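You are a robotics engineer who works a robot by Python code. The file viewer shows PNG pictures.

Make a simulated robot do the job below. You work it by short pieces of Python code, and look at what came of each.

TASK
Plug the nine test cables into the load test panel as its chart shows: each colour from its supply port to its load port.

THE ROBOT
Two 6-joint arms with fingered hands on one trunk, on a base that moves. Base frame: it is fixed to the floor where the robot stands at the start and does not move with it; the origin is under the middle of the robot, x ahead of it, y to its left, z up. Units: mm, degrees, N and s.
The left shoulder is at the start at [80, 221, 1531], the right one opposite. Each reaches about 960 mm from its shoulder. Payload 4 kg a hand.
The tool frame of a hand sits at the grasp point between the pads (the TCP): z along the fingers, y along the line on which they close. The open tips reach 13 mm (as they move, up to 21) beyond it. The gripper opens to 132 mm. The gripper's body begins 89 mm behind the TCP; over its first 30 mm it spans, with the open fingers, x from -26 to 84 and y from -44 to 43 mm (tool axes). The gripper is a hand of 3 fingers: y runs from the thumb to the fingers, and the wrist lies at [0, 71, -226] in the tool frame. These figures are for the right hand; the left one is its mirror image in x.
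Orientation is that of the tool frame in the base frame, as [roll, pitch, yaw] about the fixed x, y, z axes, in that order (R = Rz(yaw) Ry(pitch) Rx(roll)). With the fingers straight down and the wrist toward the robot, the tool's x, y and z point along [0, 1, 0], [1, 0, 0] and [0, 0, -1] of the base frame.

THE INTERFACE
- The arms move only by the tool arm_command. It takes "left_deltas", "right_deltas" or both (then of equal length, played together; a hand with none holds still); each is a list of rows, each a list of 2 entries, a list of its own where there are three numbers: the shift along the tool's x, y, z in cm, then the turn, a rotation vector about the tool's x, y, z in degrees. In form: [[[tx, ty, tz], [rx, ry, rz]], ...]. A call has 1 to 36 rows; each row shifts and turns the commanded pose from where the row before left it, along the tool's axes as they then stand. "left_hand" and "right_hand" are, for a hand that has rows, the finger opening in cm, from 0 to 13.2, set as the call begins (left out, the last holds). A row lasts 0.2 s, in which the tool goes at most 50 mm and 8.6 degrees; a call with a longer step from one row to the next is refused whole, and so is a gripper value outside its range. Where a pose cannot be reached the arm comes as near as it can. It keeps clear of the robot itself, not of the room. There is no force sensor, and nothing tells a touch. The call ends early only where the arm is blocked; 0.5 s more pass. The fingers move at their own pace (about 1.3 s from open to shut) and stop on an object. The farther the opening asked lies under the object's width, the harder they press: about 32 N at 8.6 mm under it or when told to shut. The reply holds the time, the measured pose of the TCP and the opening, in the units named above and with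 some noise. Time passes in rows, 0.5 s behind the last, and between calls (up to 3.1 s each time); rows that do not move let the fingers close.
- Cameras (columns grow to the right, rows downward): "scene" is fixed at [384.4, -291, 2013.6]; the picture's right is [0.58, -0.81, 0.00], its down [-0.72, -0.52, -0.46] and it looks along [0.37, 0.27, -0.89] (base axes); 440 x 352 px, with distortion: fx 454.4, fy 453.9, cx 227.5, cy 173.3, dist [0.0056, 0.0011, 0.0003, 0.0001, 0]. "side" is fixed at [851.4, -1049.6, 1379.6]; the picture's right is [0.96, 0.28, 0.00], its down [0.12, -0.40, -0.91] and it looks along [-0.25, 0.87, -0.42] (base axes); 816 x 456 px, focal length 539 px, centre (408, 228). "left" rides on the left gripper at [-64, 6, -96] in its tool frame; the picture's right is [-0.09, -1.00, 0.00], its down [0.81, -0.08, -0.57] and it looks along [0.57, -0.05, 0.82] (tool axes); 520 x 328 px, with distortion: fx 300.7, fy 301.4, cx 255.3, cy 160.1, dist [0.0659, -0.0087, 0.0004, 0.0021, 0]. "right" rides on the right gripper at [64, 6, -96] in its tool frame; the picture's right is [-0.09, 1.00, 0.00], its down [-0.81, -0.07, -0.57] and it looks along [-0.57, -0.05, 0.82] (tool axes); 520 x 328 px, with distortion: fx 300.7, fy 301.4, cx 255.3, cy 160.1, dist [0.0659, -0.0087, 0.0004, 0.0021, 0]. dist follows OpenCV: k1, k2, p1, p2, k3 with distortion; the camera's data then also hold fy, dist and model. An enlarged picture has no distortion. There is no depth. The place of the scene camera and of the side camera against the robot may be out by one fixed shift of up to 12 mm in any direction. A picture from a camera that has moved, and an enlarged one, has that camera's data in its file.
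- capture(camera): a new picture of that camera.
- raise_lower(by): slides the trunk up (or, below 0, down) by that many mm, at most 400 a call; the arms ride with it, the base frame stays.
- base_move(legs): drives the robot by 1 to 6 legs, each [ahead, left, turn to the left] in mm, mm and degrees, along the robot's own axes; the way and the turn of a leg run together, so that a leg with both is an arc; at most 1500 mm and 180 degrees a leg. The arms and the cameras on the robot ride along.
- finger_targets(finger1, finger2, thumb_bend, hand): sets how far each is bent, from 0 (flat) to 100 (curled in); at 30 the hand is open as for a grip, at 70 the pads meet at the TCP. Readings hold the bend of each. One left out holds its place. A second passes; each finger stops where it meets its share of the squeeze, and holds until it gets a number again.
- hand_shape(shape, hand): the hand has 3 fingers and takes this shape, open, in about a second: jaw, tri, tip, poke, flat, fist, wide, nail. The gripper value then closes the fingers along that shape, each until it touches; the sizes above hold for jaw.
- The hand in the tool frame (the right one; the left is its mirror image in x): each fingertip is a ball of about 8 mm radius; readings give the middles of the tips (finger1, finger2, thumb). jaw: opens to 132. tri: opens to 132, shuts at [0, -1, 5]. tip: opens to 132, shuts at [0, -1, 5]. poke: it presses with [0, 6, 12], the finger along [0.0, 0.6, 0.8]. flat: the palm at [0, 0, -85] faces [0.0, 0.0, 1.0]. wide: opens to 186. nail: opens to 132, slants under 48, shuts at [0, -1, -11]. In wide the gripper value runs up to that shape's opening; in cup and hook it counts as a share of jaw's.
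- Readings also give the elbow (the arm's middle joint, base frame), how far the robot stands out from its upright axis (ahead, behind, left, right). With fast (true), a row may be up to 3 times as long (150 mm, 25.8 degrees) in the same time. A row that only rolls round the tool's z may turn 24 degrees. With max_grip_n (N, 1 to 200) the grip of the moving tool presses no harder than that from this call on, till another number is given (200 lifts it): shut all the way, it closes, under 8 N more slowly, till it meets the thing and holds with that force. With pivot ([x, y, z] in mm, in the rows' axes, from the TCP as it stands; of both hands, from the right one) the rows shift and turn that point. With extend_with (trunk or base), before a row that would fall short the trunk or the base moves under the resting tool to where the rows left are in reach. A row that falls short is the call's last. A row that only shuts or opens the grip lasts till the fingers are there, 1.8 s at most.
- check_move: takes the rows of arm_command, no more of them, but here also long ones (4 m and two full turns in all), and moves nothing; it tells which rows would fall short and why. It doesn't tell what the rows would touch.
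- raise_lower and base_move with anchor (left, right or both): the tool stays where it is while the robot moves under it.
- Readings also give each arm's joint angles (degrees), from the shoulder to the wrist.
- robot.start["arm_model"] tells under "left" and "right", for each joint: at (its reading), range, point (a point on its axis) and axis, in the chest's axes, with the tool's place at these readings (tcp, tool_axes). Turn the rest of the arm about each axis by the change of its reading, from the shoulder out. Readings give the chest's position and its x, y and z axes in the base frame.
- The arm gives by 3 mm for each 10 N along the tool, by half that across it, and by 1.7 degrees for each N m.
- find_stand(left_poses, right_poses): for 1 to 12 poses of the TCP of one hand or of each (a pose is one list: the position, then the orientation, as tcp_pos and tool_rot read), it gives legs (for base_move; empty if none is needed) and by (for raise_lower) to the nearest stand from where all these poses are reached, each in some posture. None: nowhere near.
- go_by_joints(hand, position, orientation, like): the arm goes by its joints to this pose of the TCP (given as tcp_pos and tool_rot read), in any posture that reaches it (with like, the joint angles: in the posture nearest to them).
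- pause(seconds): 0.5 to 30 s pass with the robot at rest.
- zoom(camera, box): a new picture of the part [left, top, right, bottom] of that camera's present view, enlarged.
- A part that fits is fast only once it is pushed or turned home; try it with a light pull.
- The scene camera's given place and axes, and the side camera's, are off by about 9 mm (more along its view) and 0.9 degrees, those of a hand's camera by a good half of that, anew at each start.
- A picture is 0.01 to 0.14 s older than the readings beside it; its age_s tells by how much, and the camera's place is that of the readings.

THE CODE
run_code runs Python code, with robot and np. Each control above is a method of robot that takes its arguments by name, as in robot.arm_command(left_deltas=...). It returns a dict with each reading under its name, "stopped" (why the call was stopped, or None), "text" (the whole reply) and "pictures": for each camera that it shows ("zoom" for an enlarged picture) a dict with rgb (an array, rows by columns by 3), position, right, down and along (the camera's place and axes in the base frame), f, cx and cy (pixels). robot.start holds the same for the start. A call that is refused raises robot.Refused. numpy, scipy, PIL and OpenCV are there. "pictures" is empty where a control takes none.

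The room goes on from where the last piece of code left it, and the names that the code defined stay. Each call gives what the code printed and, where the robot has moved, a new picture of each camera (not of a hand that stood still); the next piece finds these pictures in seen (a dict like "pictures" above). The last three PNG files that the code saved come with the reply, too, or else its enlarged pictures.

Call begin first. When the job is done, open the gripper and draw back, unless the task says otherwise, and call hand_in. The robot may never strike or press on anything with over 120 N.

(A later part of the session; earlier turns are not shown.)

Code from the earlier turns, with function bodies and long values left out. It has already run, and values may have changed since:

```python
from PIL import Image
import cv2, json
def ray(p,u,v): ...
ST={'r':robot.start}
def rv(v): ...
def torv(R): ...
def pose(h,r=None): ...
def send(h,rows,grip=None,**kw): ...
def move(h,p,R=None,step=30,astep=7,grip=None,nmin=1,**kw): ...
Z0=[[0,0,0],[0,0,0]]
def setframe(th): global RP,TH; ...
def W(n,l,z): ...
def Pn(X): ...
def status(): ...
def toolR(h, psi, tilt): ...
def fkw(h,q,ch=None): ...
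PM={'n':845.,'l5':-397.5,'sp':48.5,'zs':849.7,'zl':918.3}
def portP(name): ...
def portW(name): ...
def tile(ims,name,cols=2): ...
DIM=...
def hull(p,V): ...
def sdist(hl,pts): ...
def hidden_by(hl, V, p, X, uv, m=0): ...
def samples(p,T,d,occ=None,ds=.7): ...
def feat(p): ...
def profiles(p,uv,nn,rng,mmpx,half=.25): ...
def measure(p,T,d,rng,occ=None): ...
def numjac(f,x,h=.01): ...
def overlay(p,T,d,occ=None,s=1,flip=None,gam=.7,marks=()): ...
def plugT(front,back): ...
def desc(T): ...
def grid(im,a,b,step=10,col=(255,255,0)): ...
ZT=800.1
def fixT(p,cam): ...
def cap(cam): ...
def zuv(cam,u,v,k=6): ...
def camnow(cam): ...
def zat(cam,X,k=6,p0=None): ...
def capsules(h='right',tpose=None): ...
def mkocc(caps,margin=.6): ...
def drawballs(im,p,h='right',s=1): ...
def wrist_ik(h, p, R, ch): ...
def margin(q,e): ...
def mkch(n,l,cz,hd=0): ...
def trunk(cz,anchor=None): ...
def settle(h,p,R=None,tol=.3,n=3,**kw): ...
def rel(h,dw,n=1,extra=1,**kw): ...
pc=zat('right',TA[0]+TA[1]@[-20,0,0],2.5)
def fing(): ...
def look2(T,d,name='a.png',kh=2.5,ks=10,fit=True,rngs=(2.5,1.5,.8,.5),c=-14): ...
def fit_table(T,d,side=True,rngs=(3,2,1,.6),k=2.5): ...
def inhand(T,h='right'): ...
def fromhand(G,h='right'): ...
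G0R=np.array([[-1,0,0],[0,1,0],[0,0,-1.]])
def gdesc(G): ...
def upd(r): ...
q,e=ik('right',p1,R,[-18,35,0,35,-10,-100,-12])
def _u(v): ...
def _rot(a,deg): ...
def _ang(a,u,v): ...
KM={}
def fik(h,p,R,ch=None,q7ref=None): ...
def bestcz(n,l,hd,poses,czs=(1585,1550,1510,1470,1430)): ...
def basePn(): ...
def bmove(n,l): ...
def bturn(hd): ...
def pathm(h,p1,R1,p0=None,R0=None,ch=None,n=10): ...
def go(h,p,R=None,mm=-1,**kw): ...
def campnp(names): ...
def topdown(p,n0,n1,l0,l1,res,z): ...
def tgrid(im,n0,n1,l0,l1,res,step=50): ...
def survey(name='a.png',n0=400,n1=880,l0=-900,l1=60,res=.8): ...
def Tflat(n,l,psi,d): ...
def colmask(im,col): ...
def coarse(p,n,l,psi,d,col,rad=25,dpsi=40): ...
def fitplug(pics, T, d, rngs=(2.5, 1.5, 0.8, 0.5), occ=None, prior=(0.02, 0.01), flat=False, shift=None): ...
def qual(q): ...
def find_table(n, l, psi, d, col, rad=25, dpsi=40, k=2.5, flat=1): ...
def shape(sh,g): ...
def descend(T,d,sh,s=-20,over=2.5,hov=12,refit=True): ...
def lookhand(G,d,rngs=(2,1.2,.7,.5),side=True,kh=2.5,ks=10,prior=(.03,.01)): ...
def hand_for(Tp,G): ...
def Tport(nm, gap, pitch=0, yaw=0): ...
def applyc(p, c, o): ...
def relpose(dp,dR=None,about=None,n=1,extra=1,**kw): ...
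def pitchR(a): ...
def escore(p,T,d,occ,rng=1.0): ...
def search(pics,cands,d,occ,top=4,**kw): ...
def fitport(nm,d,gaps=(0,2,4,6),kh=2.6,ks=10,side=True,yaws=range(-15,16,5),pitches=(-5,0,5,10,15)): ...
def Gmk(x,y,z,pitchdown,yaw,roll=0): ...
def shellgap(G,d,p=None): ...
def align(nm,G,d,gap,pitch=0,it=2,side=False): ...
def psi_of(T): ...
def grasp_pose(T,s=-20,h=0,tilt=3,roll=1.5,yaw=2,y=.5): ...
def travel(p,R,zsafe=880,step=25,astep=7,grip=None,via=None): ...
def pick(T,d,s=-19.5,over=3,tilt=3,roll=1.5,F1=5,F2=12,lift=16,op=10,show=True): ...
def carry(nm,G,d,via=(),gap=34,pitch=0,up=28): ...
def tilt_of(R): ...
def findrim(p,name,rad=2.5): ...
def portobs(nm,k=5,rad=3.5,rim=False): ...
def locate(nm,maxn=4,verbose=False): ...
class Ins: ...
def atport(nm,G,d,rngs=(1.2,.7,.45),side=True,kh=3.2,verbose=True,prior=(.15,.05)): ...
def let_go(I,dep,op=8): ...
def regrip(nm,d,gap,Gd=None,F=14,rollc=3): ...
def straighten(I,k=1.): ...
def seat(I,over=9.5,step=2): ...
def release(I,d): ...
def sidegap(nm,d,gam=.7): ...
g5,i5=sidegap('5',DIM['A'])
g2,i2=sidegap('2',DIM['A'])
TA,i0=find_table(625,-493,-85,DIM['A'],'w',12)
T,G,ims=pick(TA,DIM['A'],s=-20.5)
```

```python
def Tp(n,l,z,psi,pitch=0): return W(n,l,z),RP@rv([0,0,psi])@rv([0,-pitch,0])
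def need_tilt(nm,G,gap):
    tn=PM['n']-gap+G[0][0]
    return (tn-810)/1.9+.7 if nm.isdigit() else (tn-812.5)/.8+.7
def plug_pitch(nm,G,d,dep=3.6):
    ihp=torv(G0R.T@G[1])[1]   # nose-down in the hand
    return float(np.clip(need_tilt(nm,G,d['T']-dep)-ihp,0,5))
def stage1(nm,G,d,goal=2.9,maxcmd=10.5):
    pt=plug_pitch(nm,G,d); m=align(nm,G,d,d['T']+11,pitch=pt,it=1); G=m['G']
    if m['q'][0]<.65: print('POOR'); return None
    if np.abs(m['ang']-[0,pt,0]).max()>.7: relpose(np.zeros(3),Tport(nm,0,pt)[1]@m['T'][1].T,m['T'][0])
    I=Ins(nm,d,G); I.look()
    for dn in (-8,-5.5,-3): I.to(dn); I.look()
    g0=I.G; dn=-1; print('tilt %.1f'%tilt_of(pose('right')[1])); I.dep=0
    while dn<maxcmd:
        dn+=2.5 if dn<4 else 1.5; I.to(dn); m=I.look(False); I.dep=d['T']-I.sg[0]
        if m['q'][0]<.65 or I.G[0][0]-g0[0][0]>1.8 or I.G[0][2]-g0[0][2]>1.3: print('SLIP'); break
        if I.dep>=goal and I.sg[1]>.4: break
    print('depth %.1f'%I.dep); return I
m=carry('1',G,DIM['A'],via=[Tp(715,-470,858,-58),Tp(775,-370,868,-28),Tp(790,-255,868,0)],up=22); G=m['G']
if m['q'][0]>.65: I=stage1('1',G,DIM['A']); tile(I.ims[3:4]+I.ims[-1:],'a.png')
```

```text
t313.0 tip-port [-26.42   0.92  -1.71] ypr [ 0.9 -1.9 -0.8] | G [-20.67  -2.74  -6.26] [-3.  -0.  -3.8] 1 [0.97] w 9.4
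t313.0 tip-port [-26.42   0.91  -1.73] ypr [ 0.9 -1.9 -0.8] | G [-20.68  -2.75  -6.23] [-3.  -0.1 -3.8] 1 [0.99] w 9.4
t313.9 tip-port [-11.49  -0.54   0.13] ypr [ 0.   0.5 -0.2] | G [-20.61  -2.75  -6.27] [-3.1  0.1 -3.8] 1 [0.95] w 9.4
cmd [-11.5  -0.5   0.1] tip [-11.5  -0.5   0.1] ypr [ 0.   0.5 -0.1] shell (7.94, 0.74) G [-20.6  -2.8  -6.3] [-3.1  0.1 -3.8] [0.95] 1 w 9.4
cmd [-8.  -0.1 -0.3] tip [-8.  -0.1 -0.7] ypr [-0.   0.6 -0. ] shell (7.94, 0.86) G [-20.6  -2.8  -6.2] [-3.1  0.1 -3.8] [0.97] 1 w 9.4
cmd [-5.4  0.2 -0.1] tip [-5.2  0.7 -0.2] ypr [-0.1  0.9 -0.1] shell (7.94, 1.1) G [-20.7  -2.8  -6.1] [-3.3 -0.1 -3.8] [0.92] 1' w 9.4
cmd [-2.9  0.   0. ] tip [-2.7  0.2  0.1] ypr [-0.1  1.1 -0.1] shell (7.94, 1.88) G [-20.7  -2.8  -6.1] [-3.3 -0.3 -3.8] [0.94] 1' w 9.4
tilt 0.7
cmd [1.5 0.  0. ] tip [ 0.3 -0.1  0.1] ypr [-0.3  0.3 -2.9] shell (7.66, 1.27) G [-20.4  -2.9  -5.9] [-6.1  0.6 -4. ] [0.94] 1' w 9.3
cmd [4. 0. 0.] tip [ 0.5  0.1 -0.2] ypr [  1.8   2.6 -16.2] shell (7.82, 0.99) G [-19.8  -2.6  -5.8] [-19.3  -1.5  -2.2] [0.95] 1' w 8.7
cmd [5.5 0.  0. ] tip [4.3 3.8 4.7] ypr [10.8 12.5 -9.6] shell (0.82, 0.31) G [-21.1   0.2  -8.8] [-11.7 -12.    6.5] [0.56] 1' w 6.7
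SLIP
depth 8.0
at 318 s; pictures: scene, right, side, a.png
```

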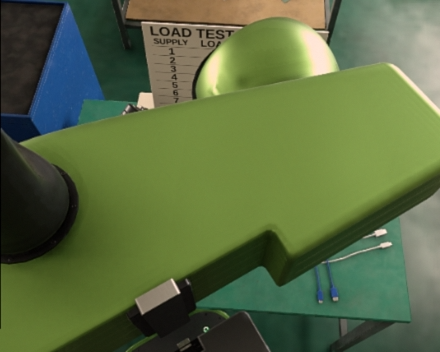

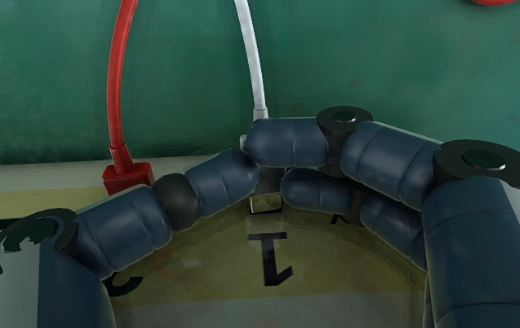

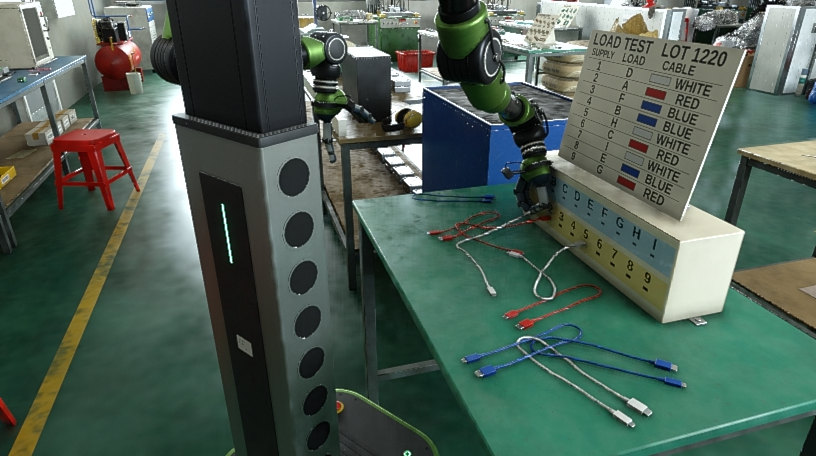

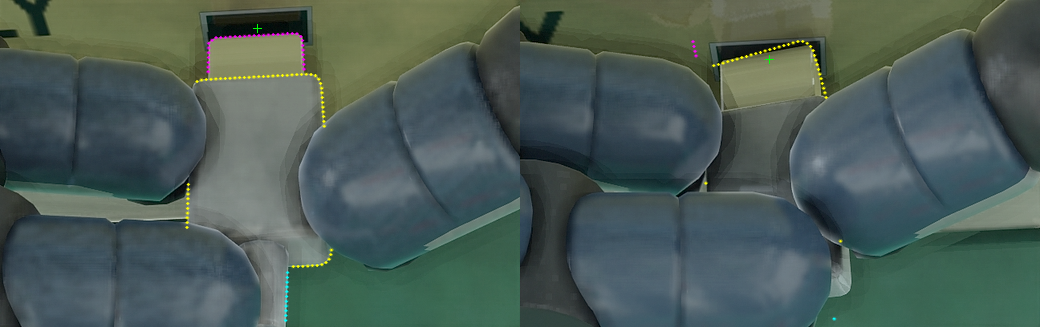

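```python
print(fing(),Pn(pose('right')[0]))
p=zat('right',portW('1')+W(-14,0,0),3); ps=zat('side',portW('1')+W(-20,0,0),14)
tile([overlay(p,None,None,gam=.55),overlay(ps,None,None,gam=.55)[64:392,148:668]]+I.ims[4:6],'a.png')
```

```text
w 6.7 tips [[11.9, 1.6, -14.1], [-12.1, 11.5, -10.8], [-0.2, -11.5, -15.2]] [ 811.45 -231.87  839.  ]
at 318 s; pictures: a.png
```

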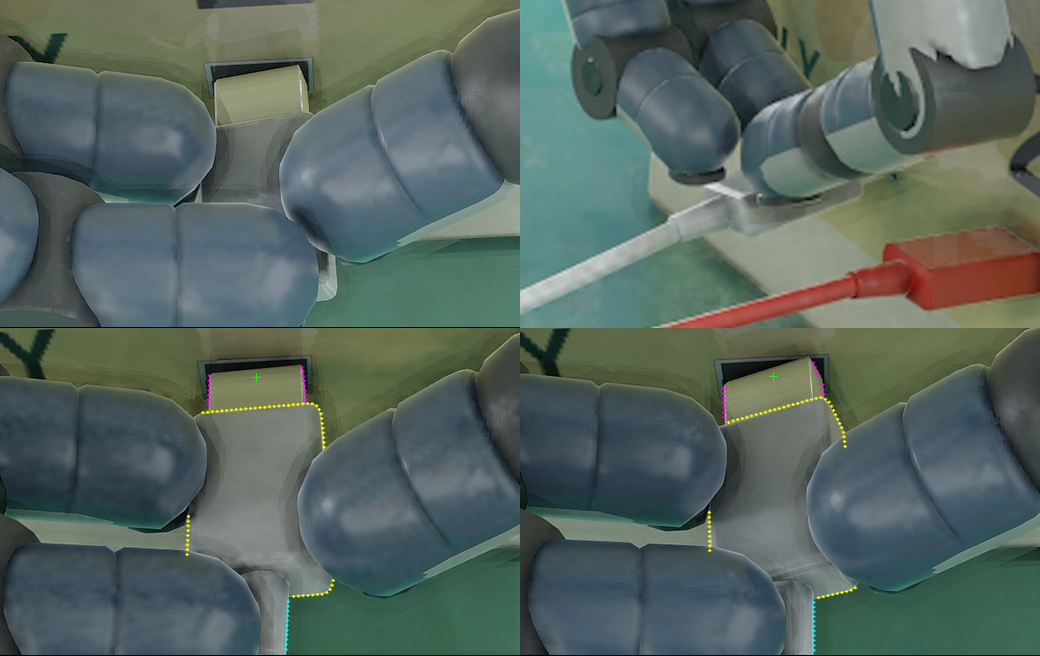

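```python
relpose(W(-6,0,0),n=1,extra=0); send('right',[Z0],grip=24,max_grip_n=200); relpose(W(-14,0,14),n=3)
go('right',W(750,-232,865),toolR('right',0,5),step=15,grip=50)
survey('a.png',n0=500,l0=-620,res=.65)
```

```text
at 323 s; pictures: scene, right, side, a.png
```

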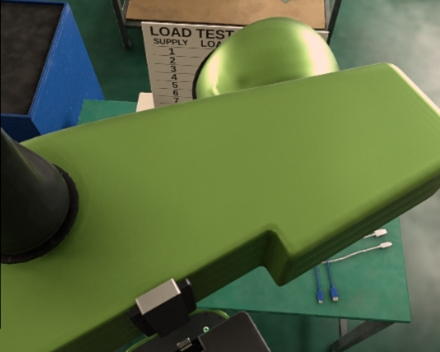

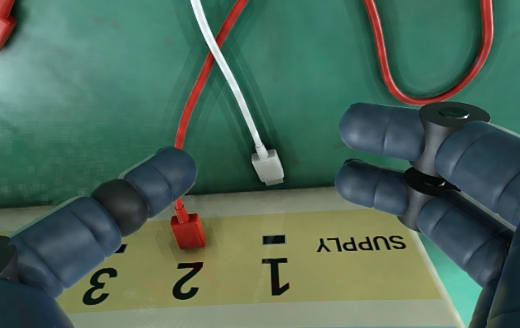

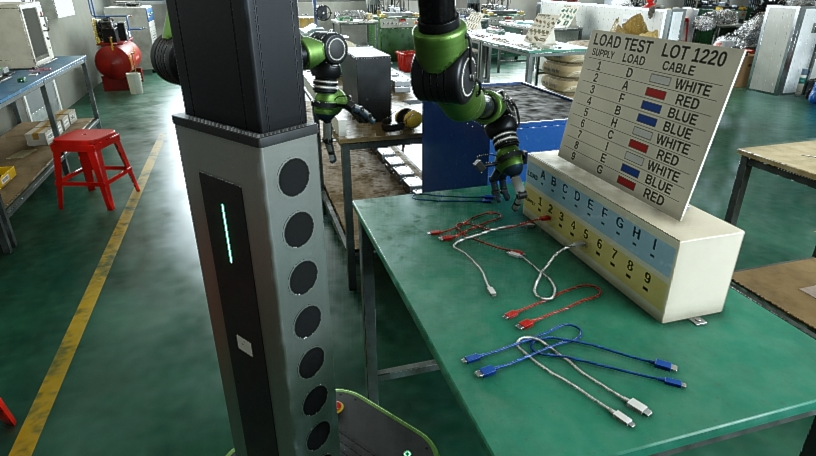

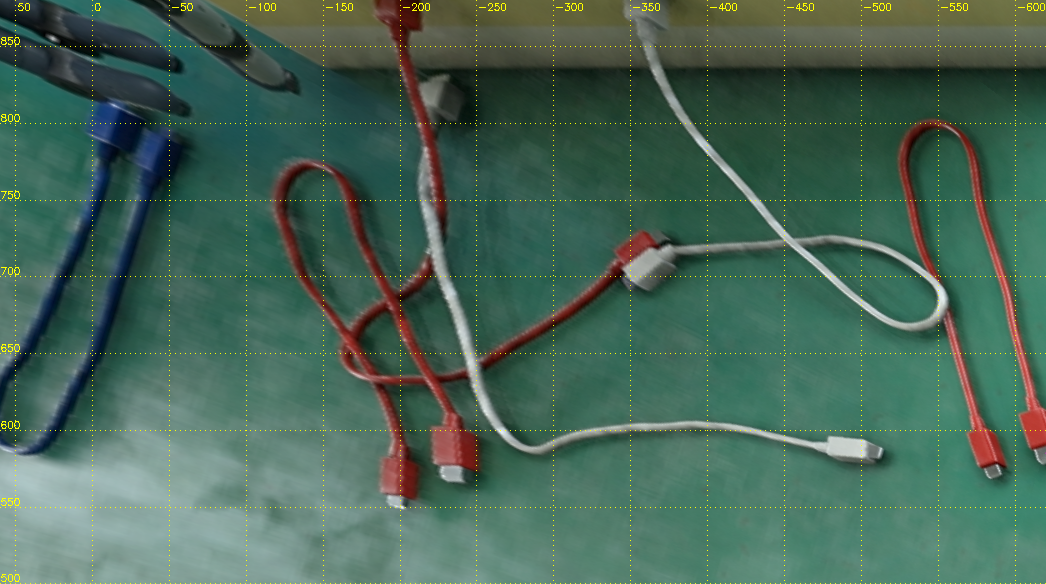

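```python
travel(W(590,-478,842),toolR('right',-95,0),via=[(W(680,-330,880),toolR('right',-20,0))],grip=23)
TC,i0=find_table(587,-495,-97,DIM['C'],'w',12)
T,G,ims=pick(TC,DIM['C'],s=-19.5,tilt=1.5,roll=1.5,over=4,F2=0); tile(ims,'a.png')
```

```text
coarse 0.94 pos [ 585.98 -505.81  803.33] yaw -95.8 pitch(up+) -0.1 roll 0.0 [1.0]
down [ 587.55 -485.7   797.5 ] inhand [-21.73  -0.88  -5.35] rot(roll,pitch,yaw in plug axes) [ 1.56  1.26 -2.1 ] [1.0]
w 8.4 tips [[11.2, 10.3, -11.8], [-12.3, 10.3, -10.5], [0.0, -13.4, -12.9]]
t333.2 pos [ 581.6  -504.31  803.13] yaw -104.2 pitch(up+) -0.9 roll 0.3 | inhand [-20.62  -5.26  -6.24] rot(roll,pitch,yaw in plug axes) [  1.66   2.25 -10.47] sh [0. 0. 0.] [0.96]
t334.1 pos [ 581.83 -506.6   816.34] yaw -104.6 pitch(up+) 1.2 roll -0.2 | inhand [-20.9   -5.1   -5.25] rot(roll,pitch,yaw in plug axes) [  0.84   0.24 -10.75] sh [0. 0. 0.] [1.0]
HELD w 7.1 tips [[10.9, 10.2, -11.1], [-11.4, 9.3, -9.4], [0.0, -13.4, -12.9]]
at 334 s; pictures: scene, right, side, a.png
```

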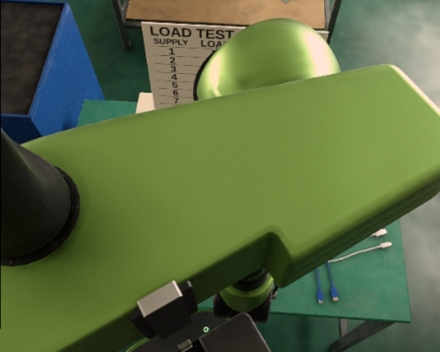

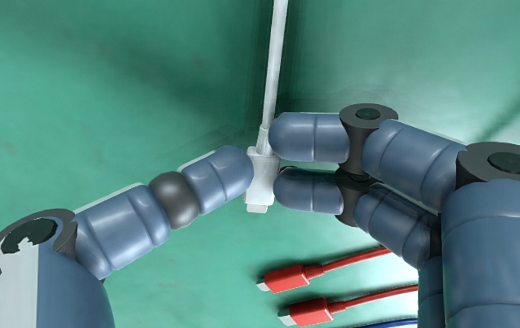

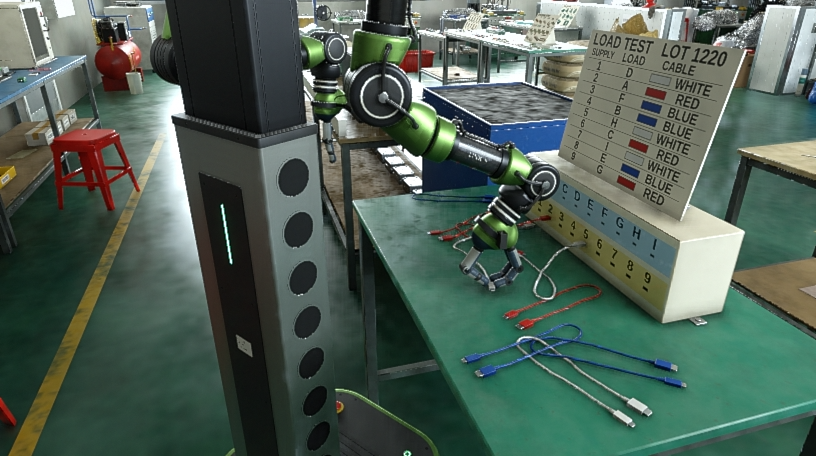

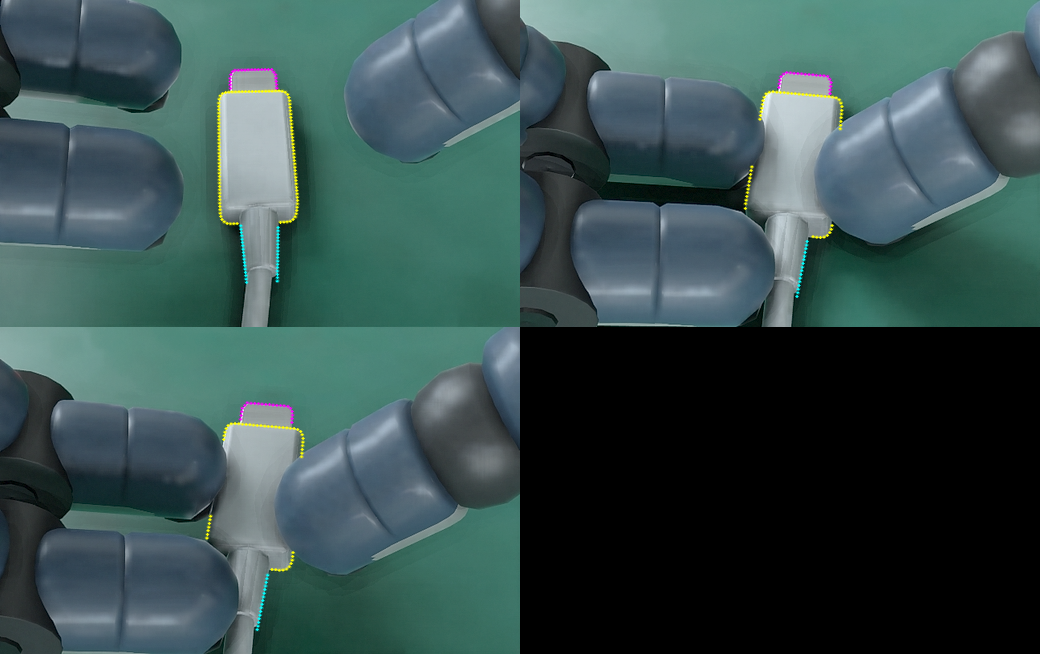

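```python
ims=[]
for F in (8,12):
    r=send('right',[Z0]*3,grip=0,max_grip_n=F); print(F,fing())
    if r['right_grip_width']<1: break
    T,G,i3,_=lookhand(G,DIM['C']); ims+=i3
tile(ims,'a.png')
```

```text
8 w 7.1 tips [[10.9, 10.2, -11.1], [-11.4, 9.3, -9.4], [0.0, -13.4, -12.9]]
t334.9 pos [ 582.19 -506.73  816.55] yaw -104.6 pitch(up+) 2.3 roll -0.5 | inhand [-21.25  -5.12  -4.89] rot(roll,pitch,yaw in plug axes) [  0.41  -0.86 -10.82] sh [0.4 0.1 0.5] [0.98, 0.69]
12 w 7.1 tips [[10.9, 10.2, -11.1], [-11.4, 9.3, -9.4], [0.0, -13.4, -12.9]]
t335.6 pos [ 582.3  -506.74  816.38] yaw -104.6 pitch(up+) 1.9 roll -0.3 | inhand [-21.1   -5.12  -5.05] rot(roll,pitch,yaw in plug axes) [  0.68  -0.46 -10.82] sh [0.4 0.  0.2] [0.98, 0.7]
at 336 s; pictures: scene, side, a.png
```

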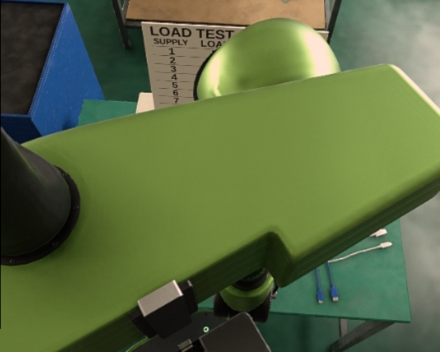

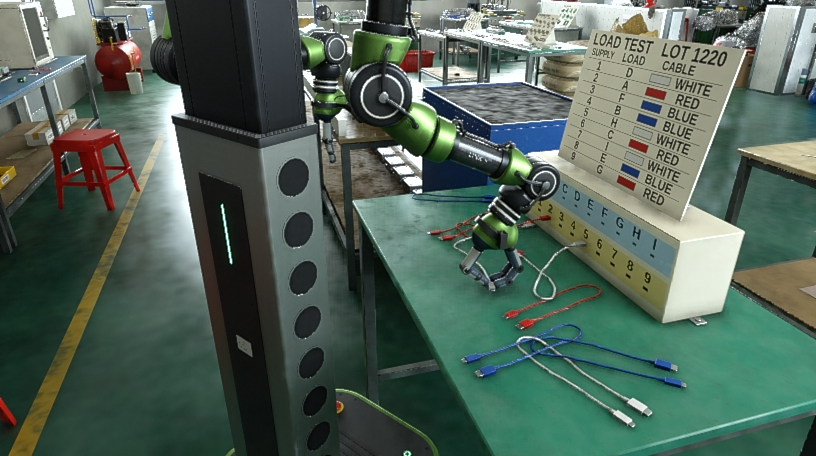

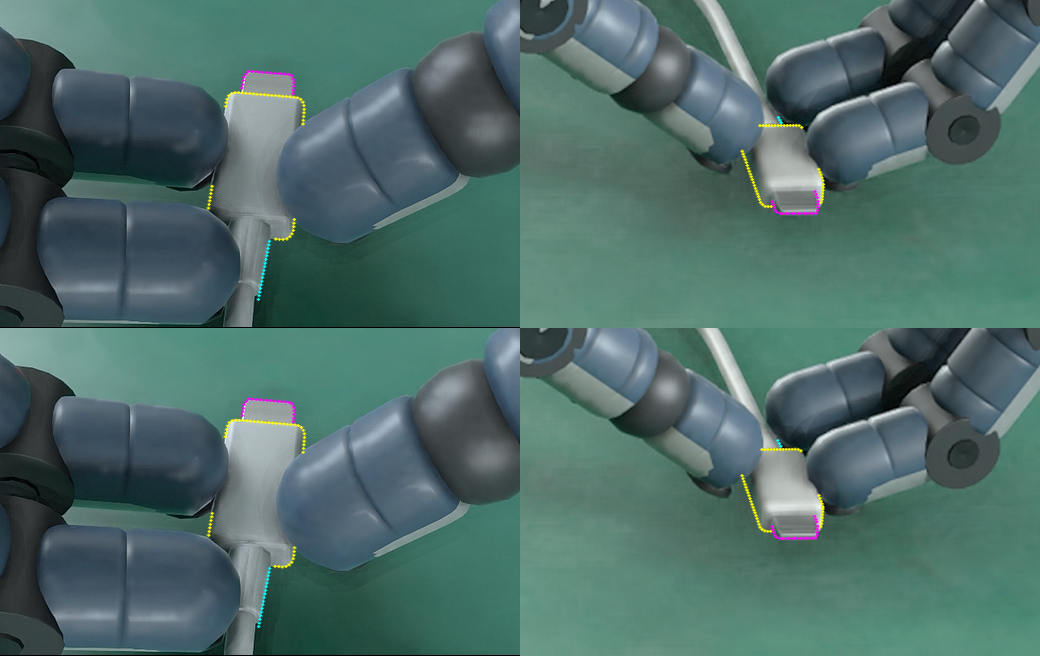

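```python
def putdown(G,d,op=10):
    T=fromhand(G); rel('right',[0,0,ZT+d['H']/2+1.5-T[0][2]],n=3); send('right',[Z0]*2,grip=d['W']+op,max_grip_n=200); rel('right',[0,0,30],n=3)
putdown(G,DIM['C'])
travel(W(765,-240,858),toolR('right',15,5),via=[(W(680,-330,880),toolR('right',-20,0))],grip=40)
pc=zat('right',W(790,-238,812),2); ps=zat('side',W(785,-240,812),9)
T,_,q=search([pc,ps],[Tp(n,l,z,ps_,pt) for n in (818,822,826) for l in (-231,-227,-223) for ps_ in (10,18,26) for z,pt in ((804,0),(804,-8))],DIM['A'],mkocc(capsules()),shift=.6); print(desc(T),qual(q))
tile([overlay(pc,T,DIM['A']),overlay(ps,T,DIM['A'])],'a.png')
```

```text
Traceback (most recent call last):
  File "code73", line 5, in <module>
    travel(W(765,-240,858),toolR('right',15,5),via=[(W(680,-330,880),toolR('right',-20,0))],grip=40)
    ~~~~~~^^^^^^^^^^^^^^^^^^^^^^^^^^^^^^^^^^^^^^^^^^^^^^^^^^^^^^^^^^^^^^^^^^^^^^^^^^^^^^^^^^^^^^^^^^
  File "code58", line 11, in travel
    for v in (via or []): go('right',v[0],v[1],step=step,astep=astep,grip=grip)
                          ~~^^^^^^^^^^^^^^^^^^^^^^^^^^^^^^^^^^^^^^^^^^^^^^^^^^^
  File "code33", line 12, in go
    if m<mm: raise RuntimeError('UNREACHABLE margin %.1f q %s'%(m,q.round()))
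             ^^^^^^^^^^^^^^^^^^^^^^^^^^^^^^^^^^^^^^^^^^^^^^^^^^^^^^^^^^^^^^^^
RuntimeError: UNREACHABLE margin -1.9 q [  -4.   -4.    0.   84.  -22. -114.  -35.]
at 340 s; pictures: scene, right, side
```

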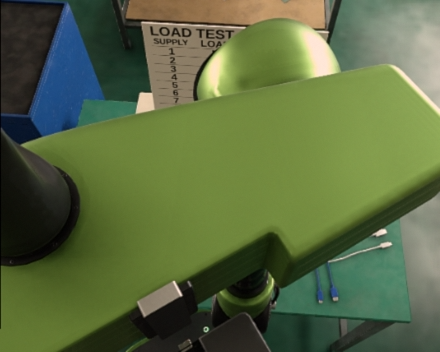

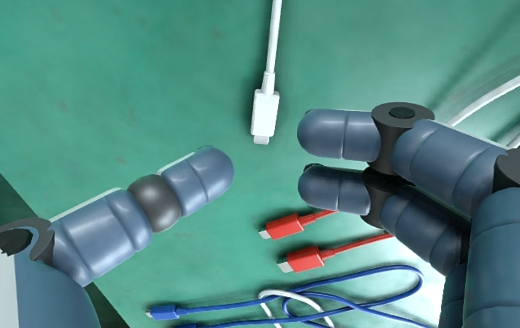

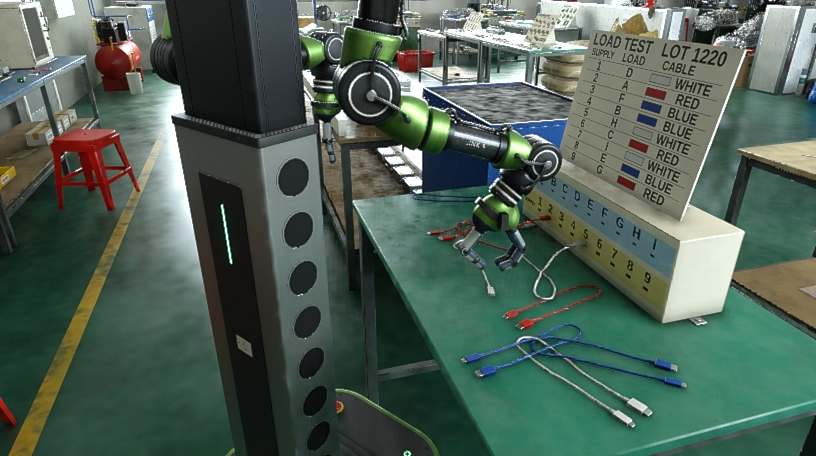

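```python
HP=np.array([[0,0,15],[12,45,0],[-12,45,0],[0,-40,0],[-24,66,-48],[-12,-70,-48],[24,66,-48],[12,-70,-48],[84,6,-96],[-28,0,-120],[-45,71,-226],[45,71,-226]],float)
def jpath(h,q1,bump,n=40):
    q0=np.array(ST['r'][h+'_joint angles'],float); k=KM[h]; A=fkw(h,q0);B=fkw(h,q1); w0=A[0]+A[1]@k['w']; w1=B[0]+B[1]@k['w']; out=[]
    for t in np.linspace(0,1,n+1):
        u=np.clip((t-.08)/.84,0,1); u=u*u*(3-2*u) if bump else t
        w=w0+(w1-w0)*u+[0,0,bump*min(1,4*t,4*(1-t))]; q=q0+(q1-q0)*u; qq,_=fik(h,w-A[1]@k['w'],A[1]); q[[0,1,3]]=qq[[0,1,3]]; out.append((q,fkw(h,q)))
    return out
def travel(p,R,grip=None,bump=45,h='right',step=38,astep=7.5):
    q1,mg=fik(h,p,R)
    if mg<-1: raise RuntimeError('target margin %.1f %s'%(mg,q1.round()))
    n=6
    while True:
        P_=jpath(h,q1,bump,n); T=[a[1] for a in P_]
        if all(np.linalg.norm(T[i+1][0]-T[i][0])<step and np.linalg.norm(torv(T[i][1].T@T[i+1][1]))<astep for i in range(n)) or n>110: break
        n+=2
    pts=np.array([Pn(a+HP@B.T) for a,B in T]); near=(pts[...,2]<985)&(pts[...,1]<-120)&(pts[...,1]>-720)
    nmax=pts[...,0][near].max() if near.any() else 0; zmin=pts[...,2].min()
    if nmax>max(815,pts[[0,-1],:,0][near[[0,-1]]].max()+1 if near[[0,-1]].any() else 0) or zmin<min(825,pts[[0,-1],:,2].min()-1) or min(a[0][3] for a in P_)<20: raise RuntimeError('path nmax %.0f zmin %.0f'%(nmax,zmin))
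    rows=[[list(map(float,T[i][1].T@(T[i+1][0]-T[i][0])/10)),list(map(float,torv(T[i][1].T@T[i+1][1])))] for i in range(n)]
    send(h,rows+[Z0],grip); move(h,p,R); send(h,[Z0])
travel(W(765,-240,858),toolR('right',15,5),grip=40); status()
pc=zat('right',W(790,-238,812),2); ps=zat('side',W(785,-240,812),9)
T,_,q=search([pc,ps],[Tp(n,l,z,ps_,pt) for n in (818,822,826) for l in (-231,-227,-223) for ps_ in (10,18,26) for z,pt in ((804,0),(804,-8))],DIM['A'],mkocc(capsules()),shift=.6); print(desc(T),qual(q))
tile([overlay(pc,T,DIM['A']),overlay(ps,T,DIM['A'])],'a.png')
```

```text
left [409.42  17.17 998.7 ] [148.1, -0.1, 151.4] w 131.8 q [-4.9, -29.8, 0.0, 125.3, -0.1, -103.5, -0.2]
right [ 764.23 -239.47  858.6 ] [179.8, 5.2, -132.9] w 39.4 q [-11.5, 8.3, 0.0, 66.1, -35.9, -93.1, -53.2]
base [388.3, -150.4, 66.4] chest [388.7, -148.9, 1578.1] t 347.9
pos [ 820.73 -231.25  804.17] yaw 10.2 pitch(up+) -0.7 roll 0.6 [0.98, 0.72]
at 348 s; pictures: scene, right, side, a.png
```

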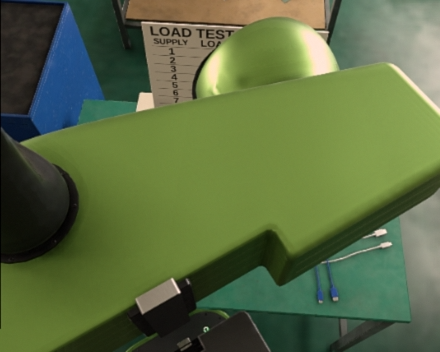

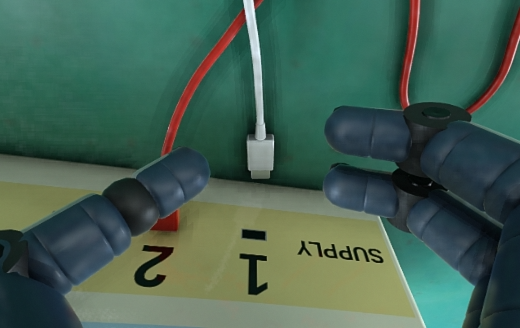

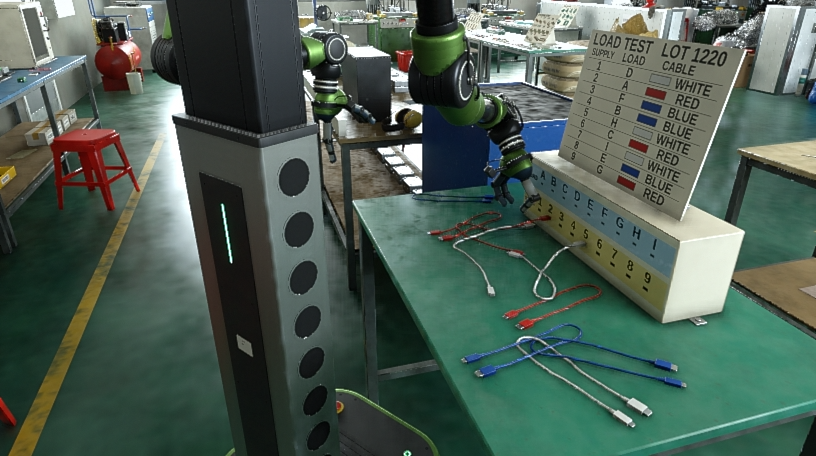

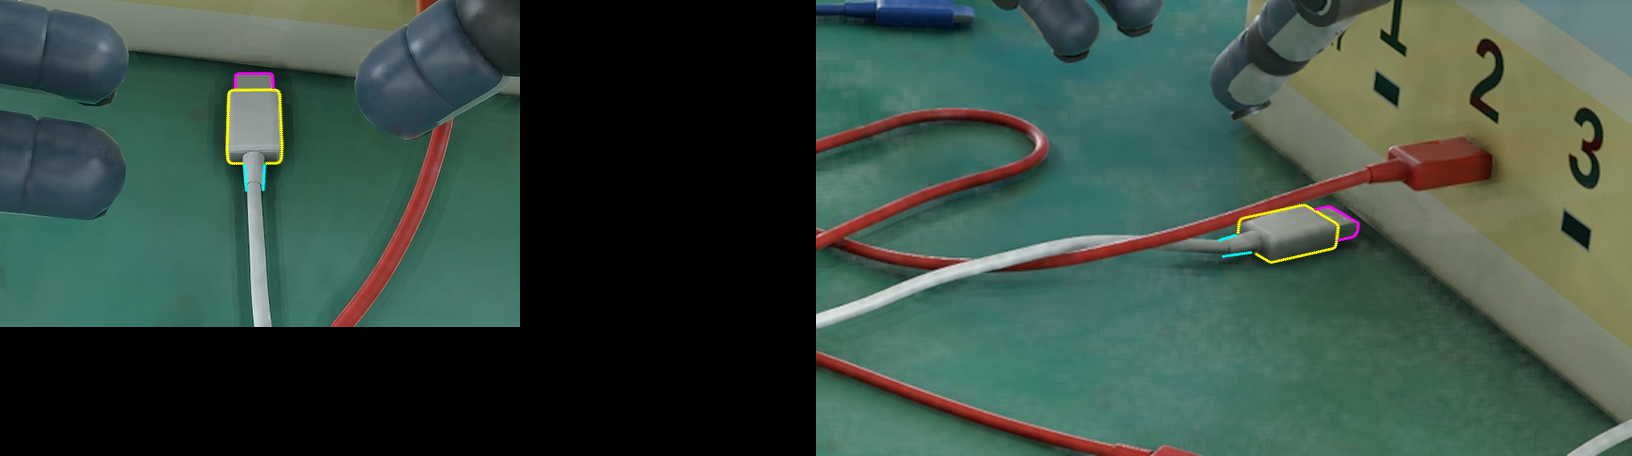

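```python
def unfl(p,u,v): return p['rgb'].shape[1]-1-u,p['rgb'].shape[0]-1-v
o,w1=ray(pc,*unfl(pc,255,200)); _,w2=ray(pc,*unfl(pc,262,325)); nn=np.cross(w1,w2)
for u,v in [(384,244),(334,240),(284,243),(234,250),(184,262)]:
    o2,w=ray(ps,u,v); print(Pn(o2+w*((o-o2)@nn)/(w@nn)))
```

```text
[ 778.42 -239.16  807.51]
[ 760.61 -243.04  812.82]
[ 743.23 -246.86  815.9 ]
[ 726.19 -250.63  817.72]
[ 709.46 -254.37  818.01]
at 348 s; pictures: none, as the robot has not moved
```

```python
Rt=toolR('right',12,0); c=W(762,-242.7,812.5); p=c-Rt@np.array([0,0,-11.5])
go('right',p+[0,0,30],Rt,step=12,grip=15); go('right',p,Rt,step=6); send('right',[Z0])
send('right',[Z0]*3,grip=0,max_grip_n=4); print(fing()); i1=overlay(cap('right'),None,None)
rel('right',W(-20,-3,8),n=4); rel('right',W(-12,0,62),n=6); print(fing())
ps=zat('side',pose('right')[0]+W(25,0,0),6); tile([i1,overlay(ps,None,None)[64:392,148:668]],'a.png')
```

```text
w 0.0 tips [[12.3, 3.8, -9.7], [-12.0, 3.9, -9.8], [0.4, -5.5, -11.1]]
w 0.0 tips [[12.0, 3.7, -10.5], [-12.0, 2.8, -10.9], [0.0, -5.0, -12.0]]
at 356 s; pictures: scene, right, side, a.png
```

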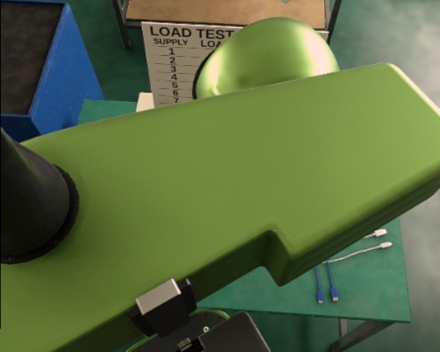

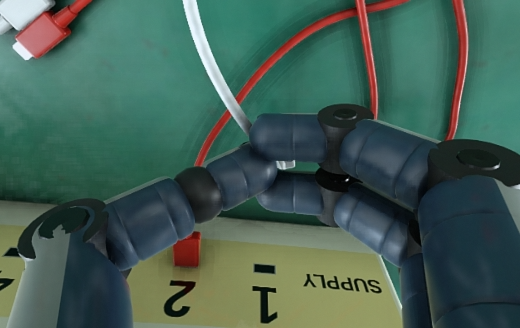

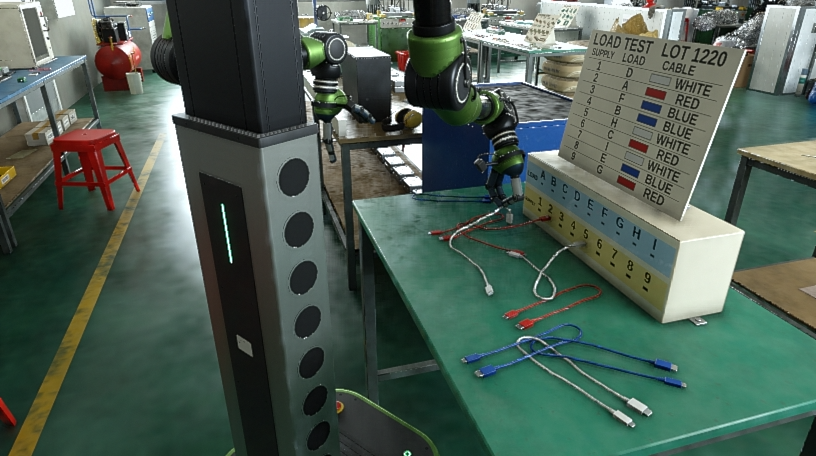

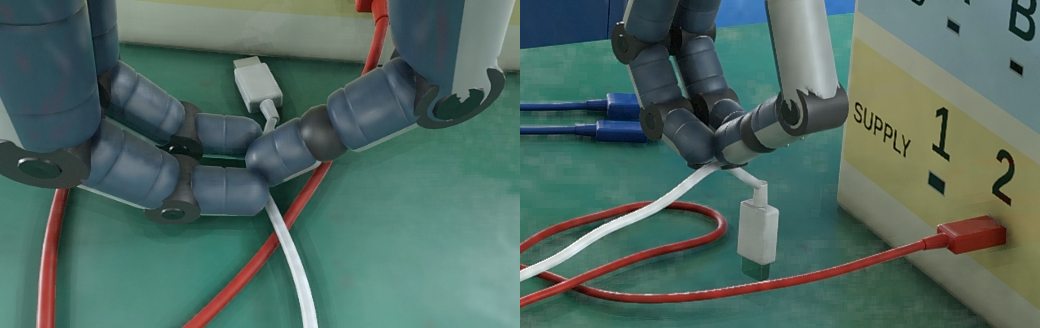

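```python
print(Pn(pose('right')[0]))
go('right',W(740,-250,900),step=10); go('right',W(783,-352,895),toolR('right',-5,0),step=12); send('right',[Z0]*2)
ps=zat('side',pose('right')[0]+W(15,0,-30),7); i1=overlay(ps,None,None)[64:392,148:668]
go('right',W(783,-352,850),step=8); go('right',W(765,-350,825),step=5); go('right',W(738,-346,806),step=5)
ps=zat('side',W(785,-350,810),7); tile([i1,overlay(ps,None,None)[64:392,148:668]],'a.png')
```

```text
[ 729.51 -246.2   868.9 ]
at 367 s; pictures: scene, right, side, a.png
```

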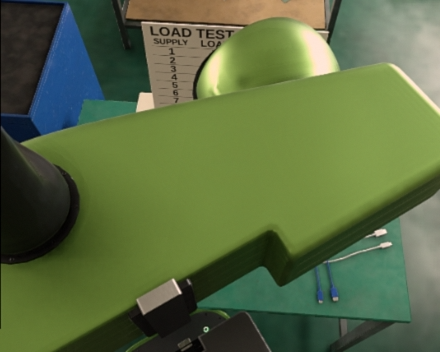

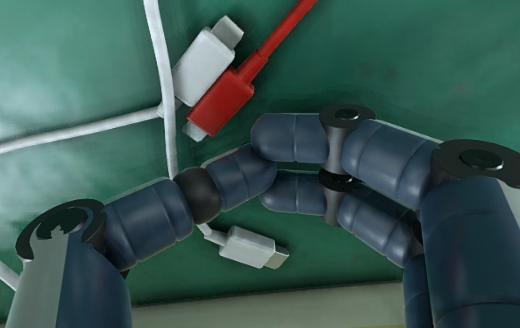

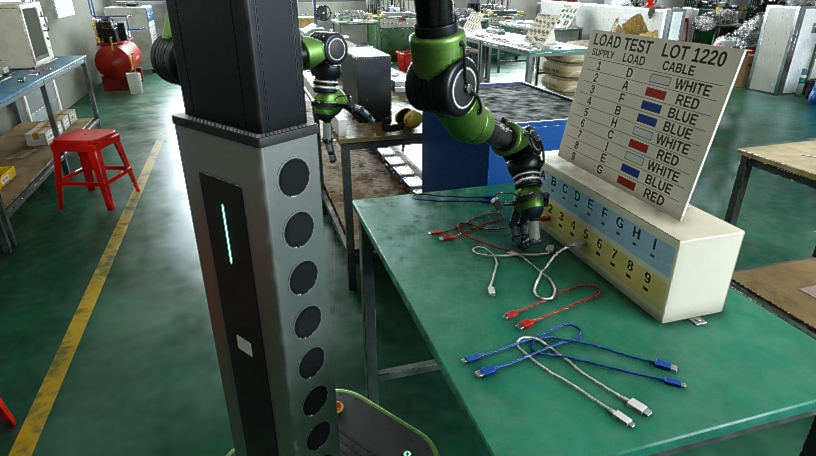

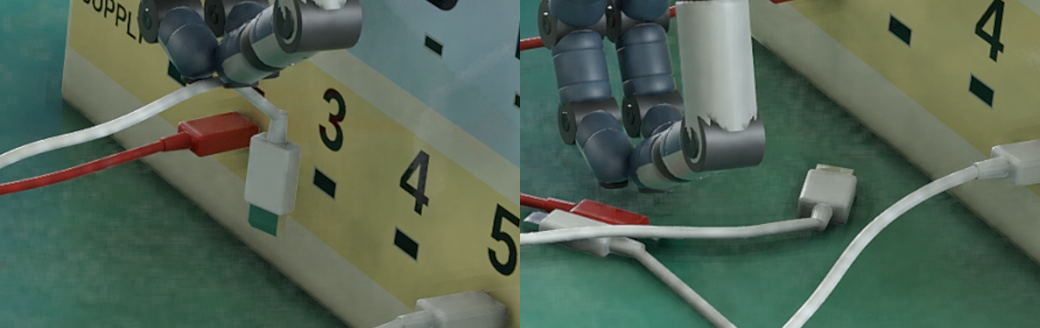

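```python
go('right',W(738,-346,860),step=12,grip=60,max_grip_n=200); go('right',W(690,-380,885),toolR('right',0,0)); send('right',[Z0])
def hview(n0,n1,l0,l1,res=.4,k=1.01,step=25):
    p=zat('right',W((n0+n1)/2,(l0+l1)/2,ZT),k) if k>1.05 else cap('right'); im=topdown(p,n0,n1,l0,l1,res,ZT+3); return tgrid((255*(im/255.)**.8).astype(np.uint8),n0,n1,l0,l1,res,step)
Image.fromarray(hview(620,840,-500,-260)).save('b.png')
survey('a.png',n0=480,l0=-640,l1=-80,res=.65)
```

```text
at 372 s; pictures: scene, right, side, b.png, a.png
```

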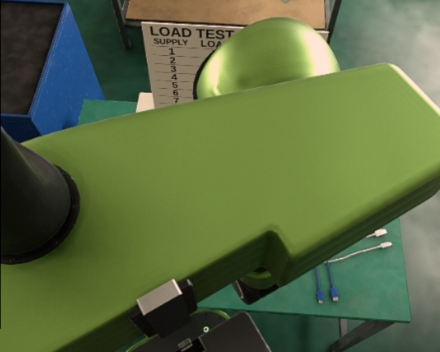

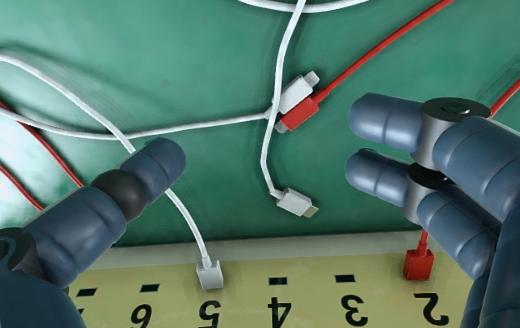

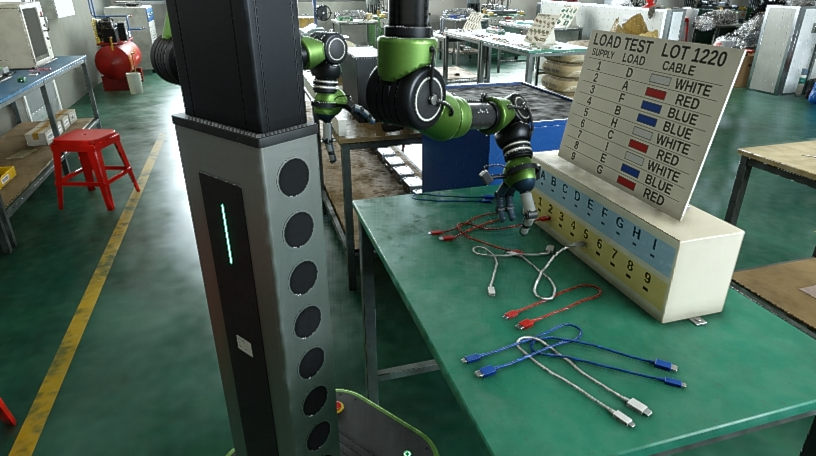

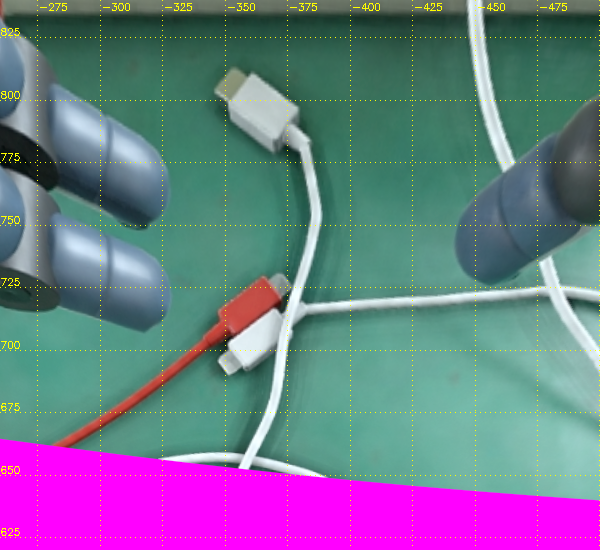

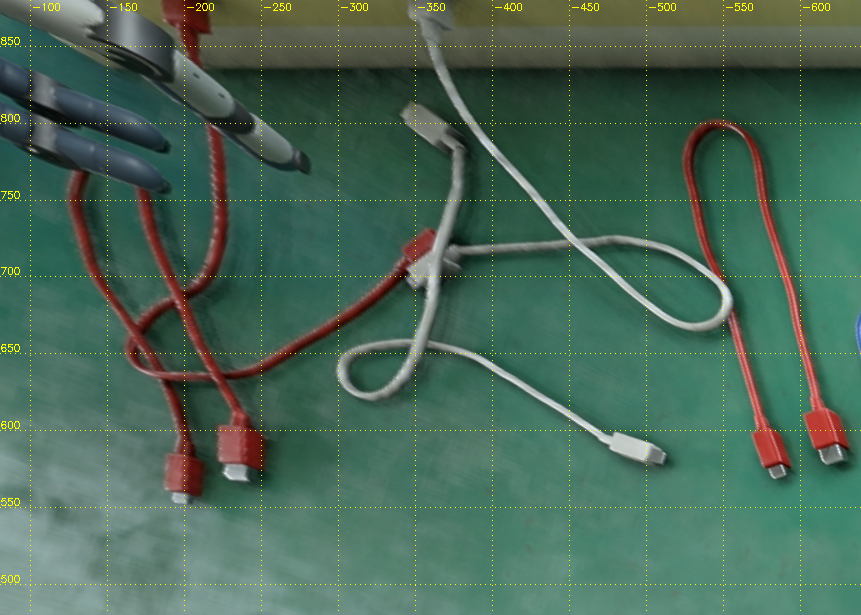

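```python
Rt=toolR('right',-5,0); p=W(754,-386,798.5)
go('right',p+[0,0,30],Rt,step=15,grip=15); go('right',p,Rt,step=6); send('right',[Z0])
send('right',[Z0]*3,grip=0,max_grip_n=3); print(fing()); i1=overlay(cap('right'),None,None)
rel('right',W(-6,6,11),n=3); rel('right',W(-30,26,0),n=7); i2=overlay(cap('right'),None,None)
send('right',[Z0]*2,grip=20,max_grip_n=200); rel('right',W(10,0,45),n=4,grip=50)
Image.fromarray(hview(660,840,-460,-260)).save('b.png'); tile([i1,i2],'a.png')
```

```text
w 0.0 tips [[11.6, 5.5, -9.3], [-11.7, 5.7, -9.7], [-0.4, -8.0, -11.4]]
at 383 s; pictures: scene, right, side, b.png, a.png
```

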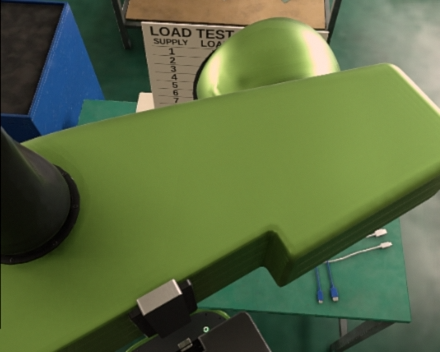

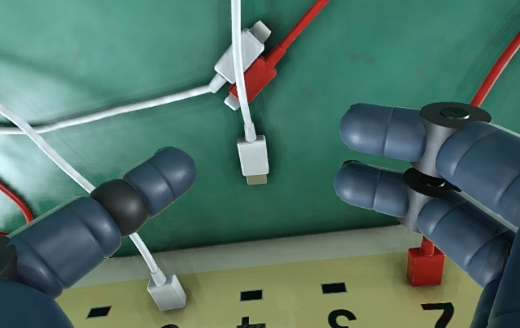

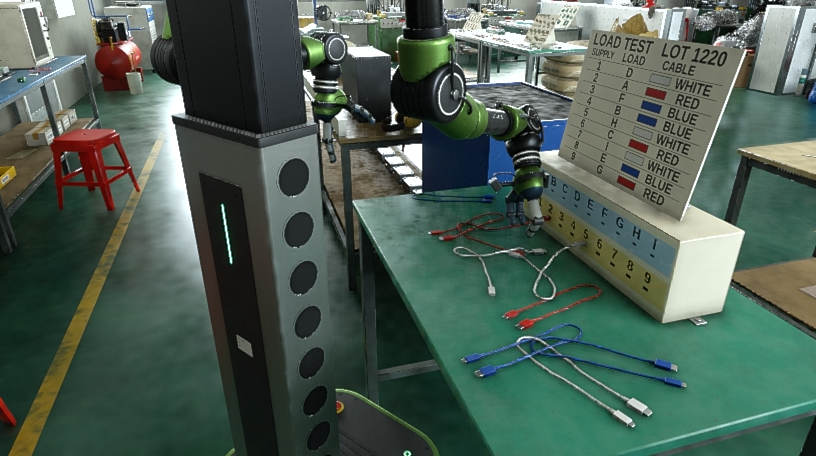

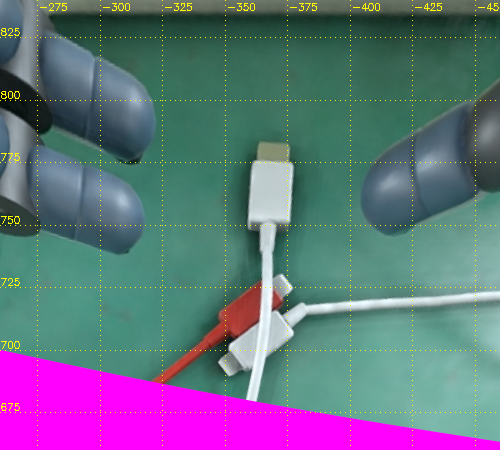

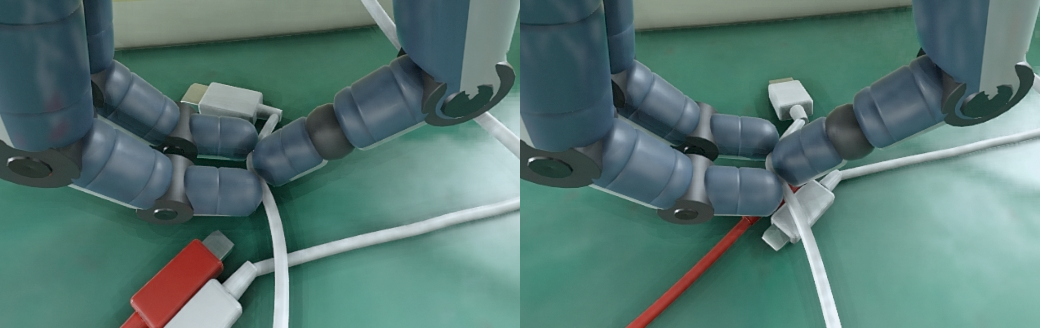

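```python
def side_table(n,l,psi,d,col,rad=12,dpsi=25):
    p=zat('side',W(n,l,804),9); sc,a,b,ps_=coarse(p,n,l,psi,d,col,rad,dpsi); c=[Tflat(a+i,b+j,ps_+k,d) for i in(-2,0,2) for j in(-2,0,2) for k in(-4,0,4)]
    T,_,q=search([p],c,d,mkocc(capsules()),top=3,flat=1); print('side coarse %.2f'%sc,desc(T),qual(q)); return T,overlay(p,T,d)[64:392,148:668]
TP,ip=side_table(585,-495,-105,DIM['C'],'w')
TA,i0=find_table(762,-368,-3,DIM['A'],'w',10)
T,G,ims=pick(TA,DIM['A'],s=-19,tilt=2,F2=8); tile([ip]+ims[:3],'a.png')
```

```text
side coarse 0.91 pos [ 584.23 -505.21  803.35] yaw -109.6 pitch(up+) 0.1 roll 0.0 [0.78]
coarse 0.94 pos [ 772.43 -368.55  804.11] yaw -3.6 pitch(up+) -0.2 roll 0.1 [1.0]
down [ 755.35 -366.36  796.6 ] inhand [-19.12  -1.68  -6.24] rot(roll,pitch,yaw in plug axes) [ 1.78  3.43 -1.97] [1.0]
w 12.8 tips [[11.5, 9.0, -11.6], [-12.0, 12.6, -11.4], [-0.2, -16.4, -14.2]]
t390.2 pos [ 772.61 -368.68  803.59] yaw -5.2 pitch(up+) -1.5 roll 0.2 | inhand [-18.96  -2.48  -6.9 ] rot(roll,pitch,yaw in plug axes) [ 1.78  3.76 -3.53] sh [0. 0. 0.] [0.99]
t391.1 pos [ 773.96 -367.6   817.05] yaw -5.6 pitch(up+) -1.4 roll 1.0 | inhand [-18.99  -2.43  -6.33] rot(roll,pitch,yaw in plug axes) [ 2.43  3.41 -3.91] sh [0. 0. 0.] [1.0]
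w 11.1 tips [[11.8, 9.5, -11.5], [-12.0, 12.6, -11.4], [0.9, -15.5, -13.2]]
t391.7 pos [ 773.9  -367.76  817.16] yaw -6.1 pitch(up+) 2.9 roll -0.8 | inhand [-19.45  -2.7   -7.1 ] rot(roll,pitch,yaw in plug axes) [ 0.56 -0.78 -4.4 ] sh [-0.7  0.1 -0.7] [1.0, 0.64]
HELD w 11.1 tips [[11.8, 9.5, -11.5], [-12.0, 12.6, -11.4], [0.9, -15.5, -13.2]]
at 392 s; pictures: scene, right, side, a.png
```

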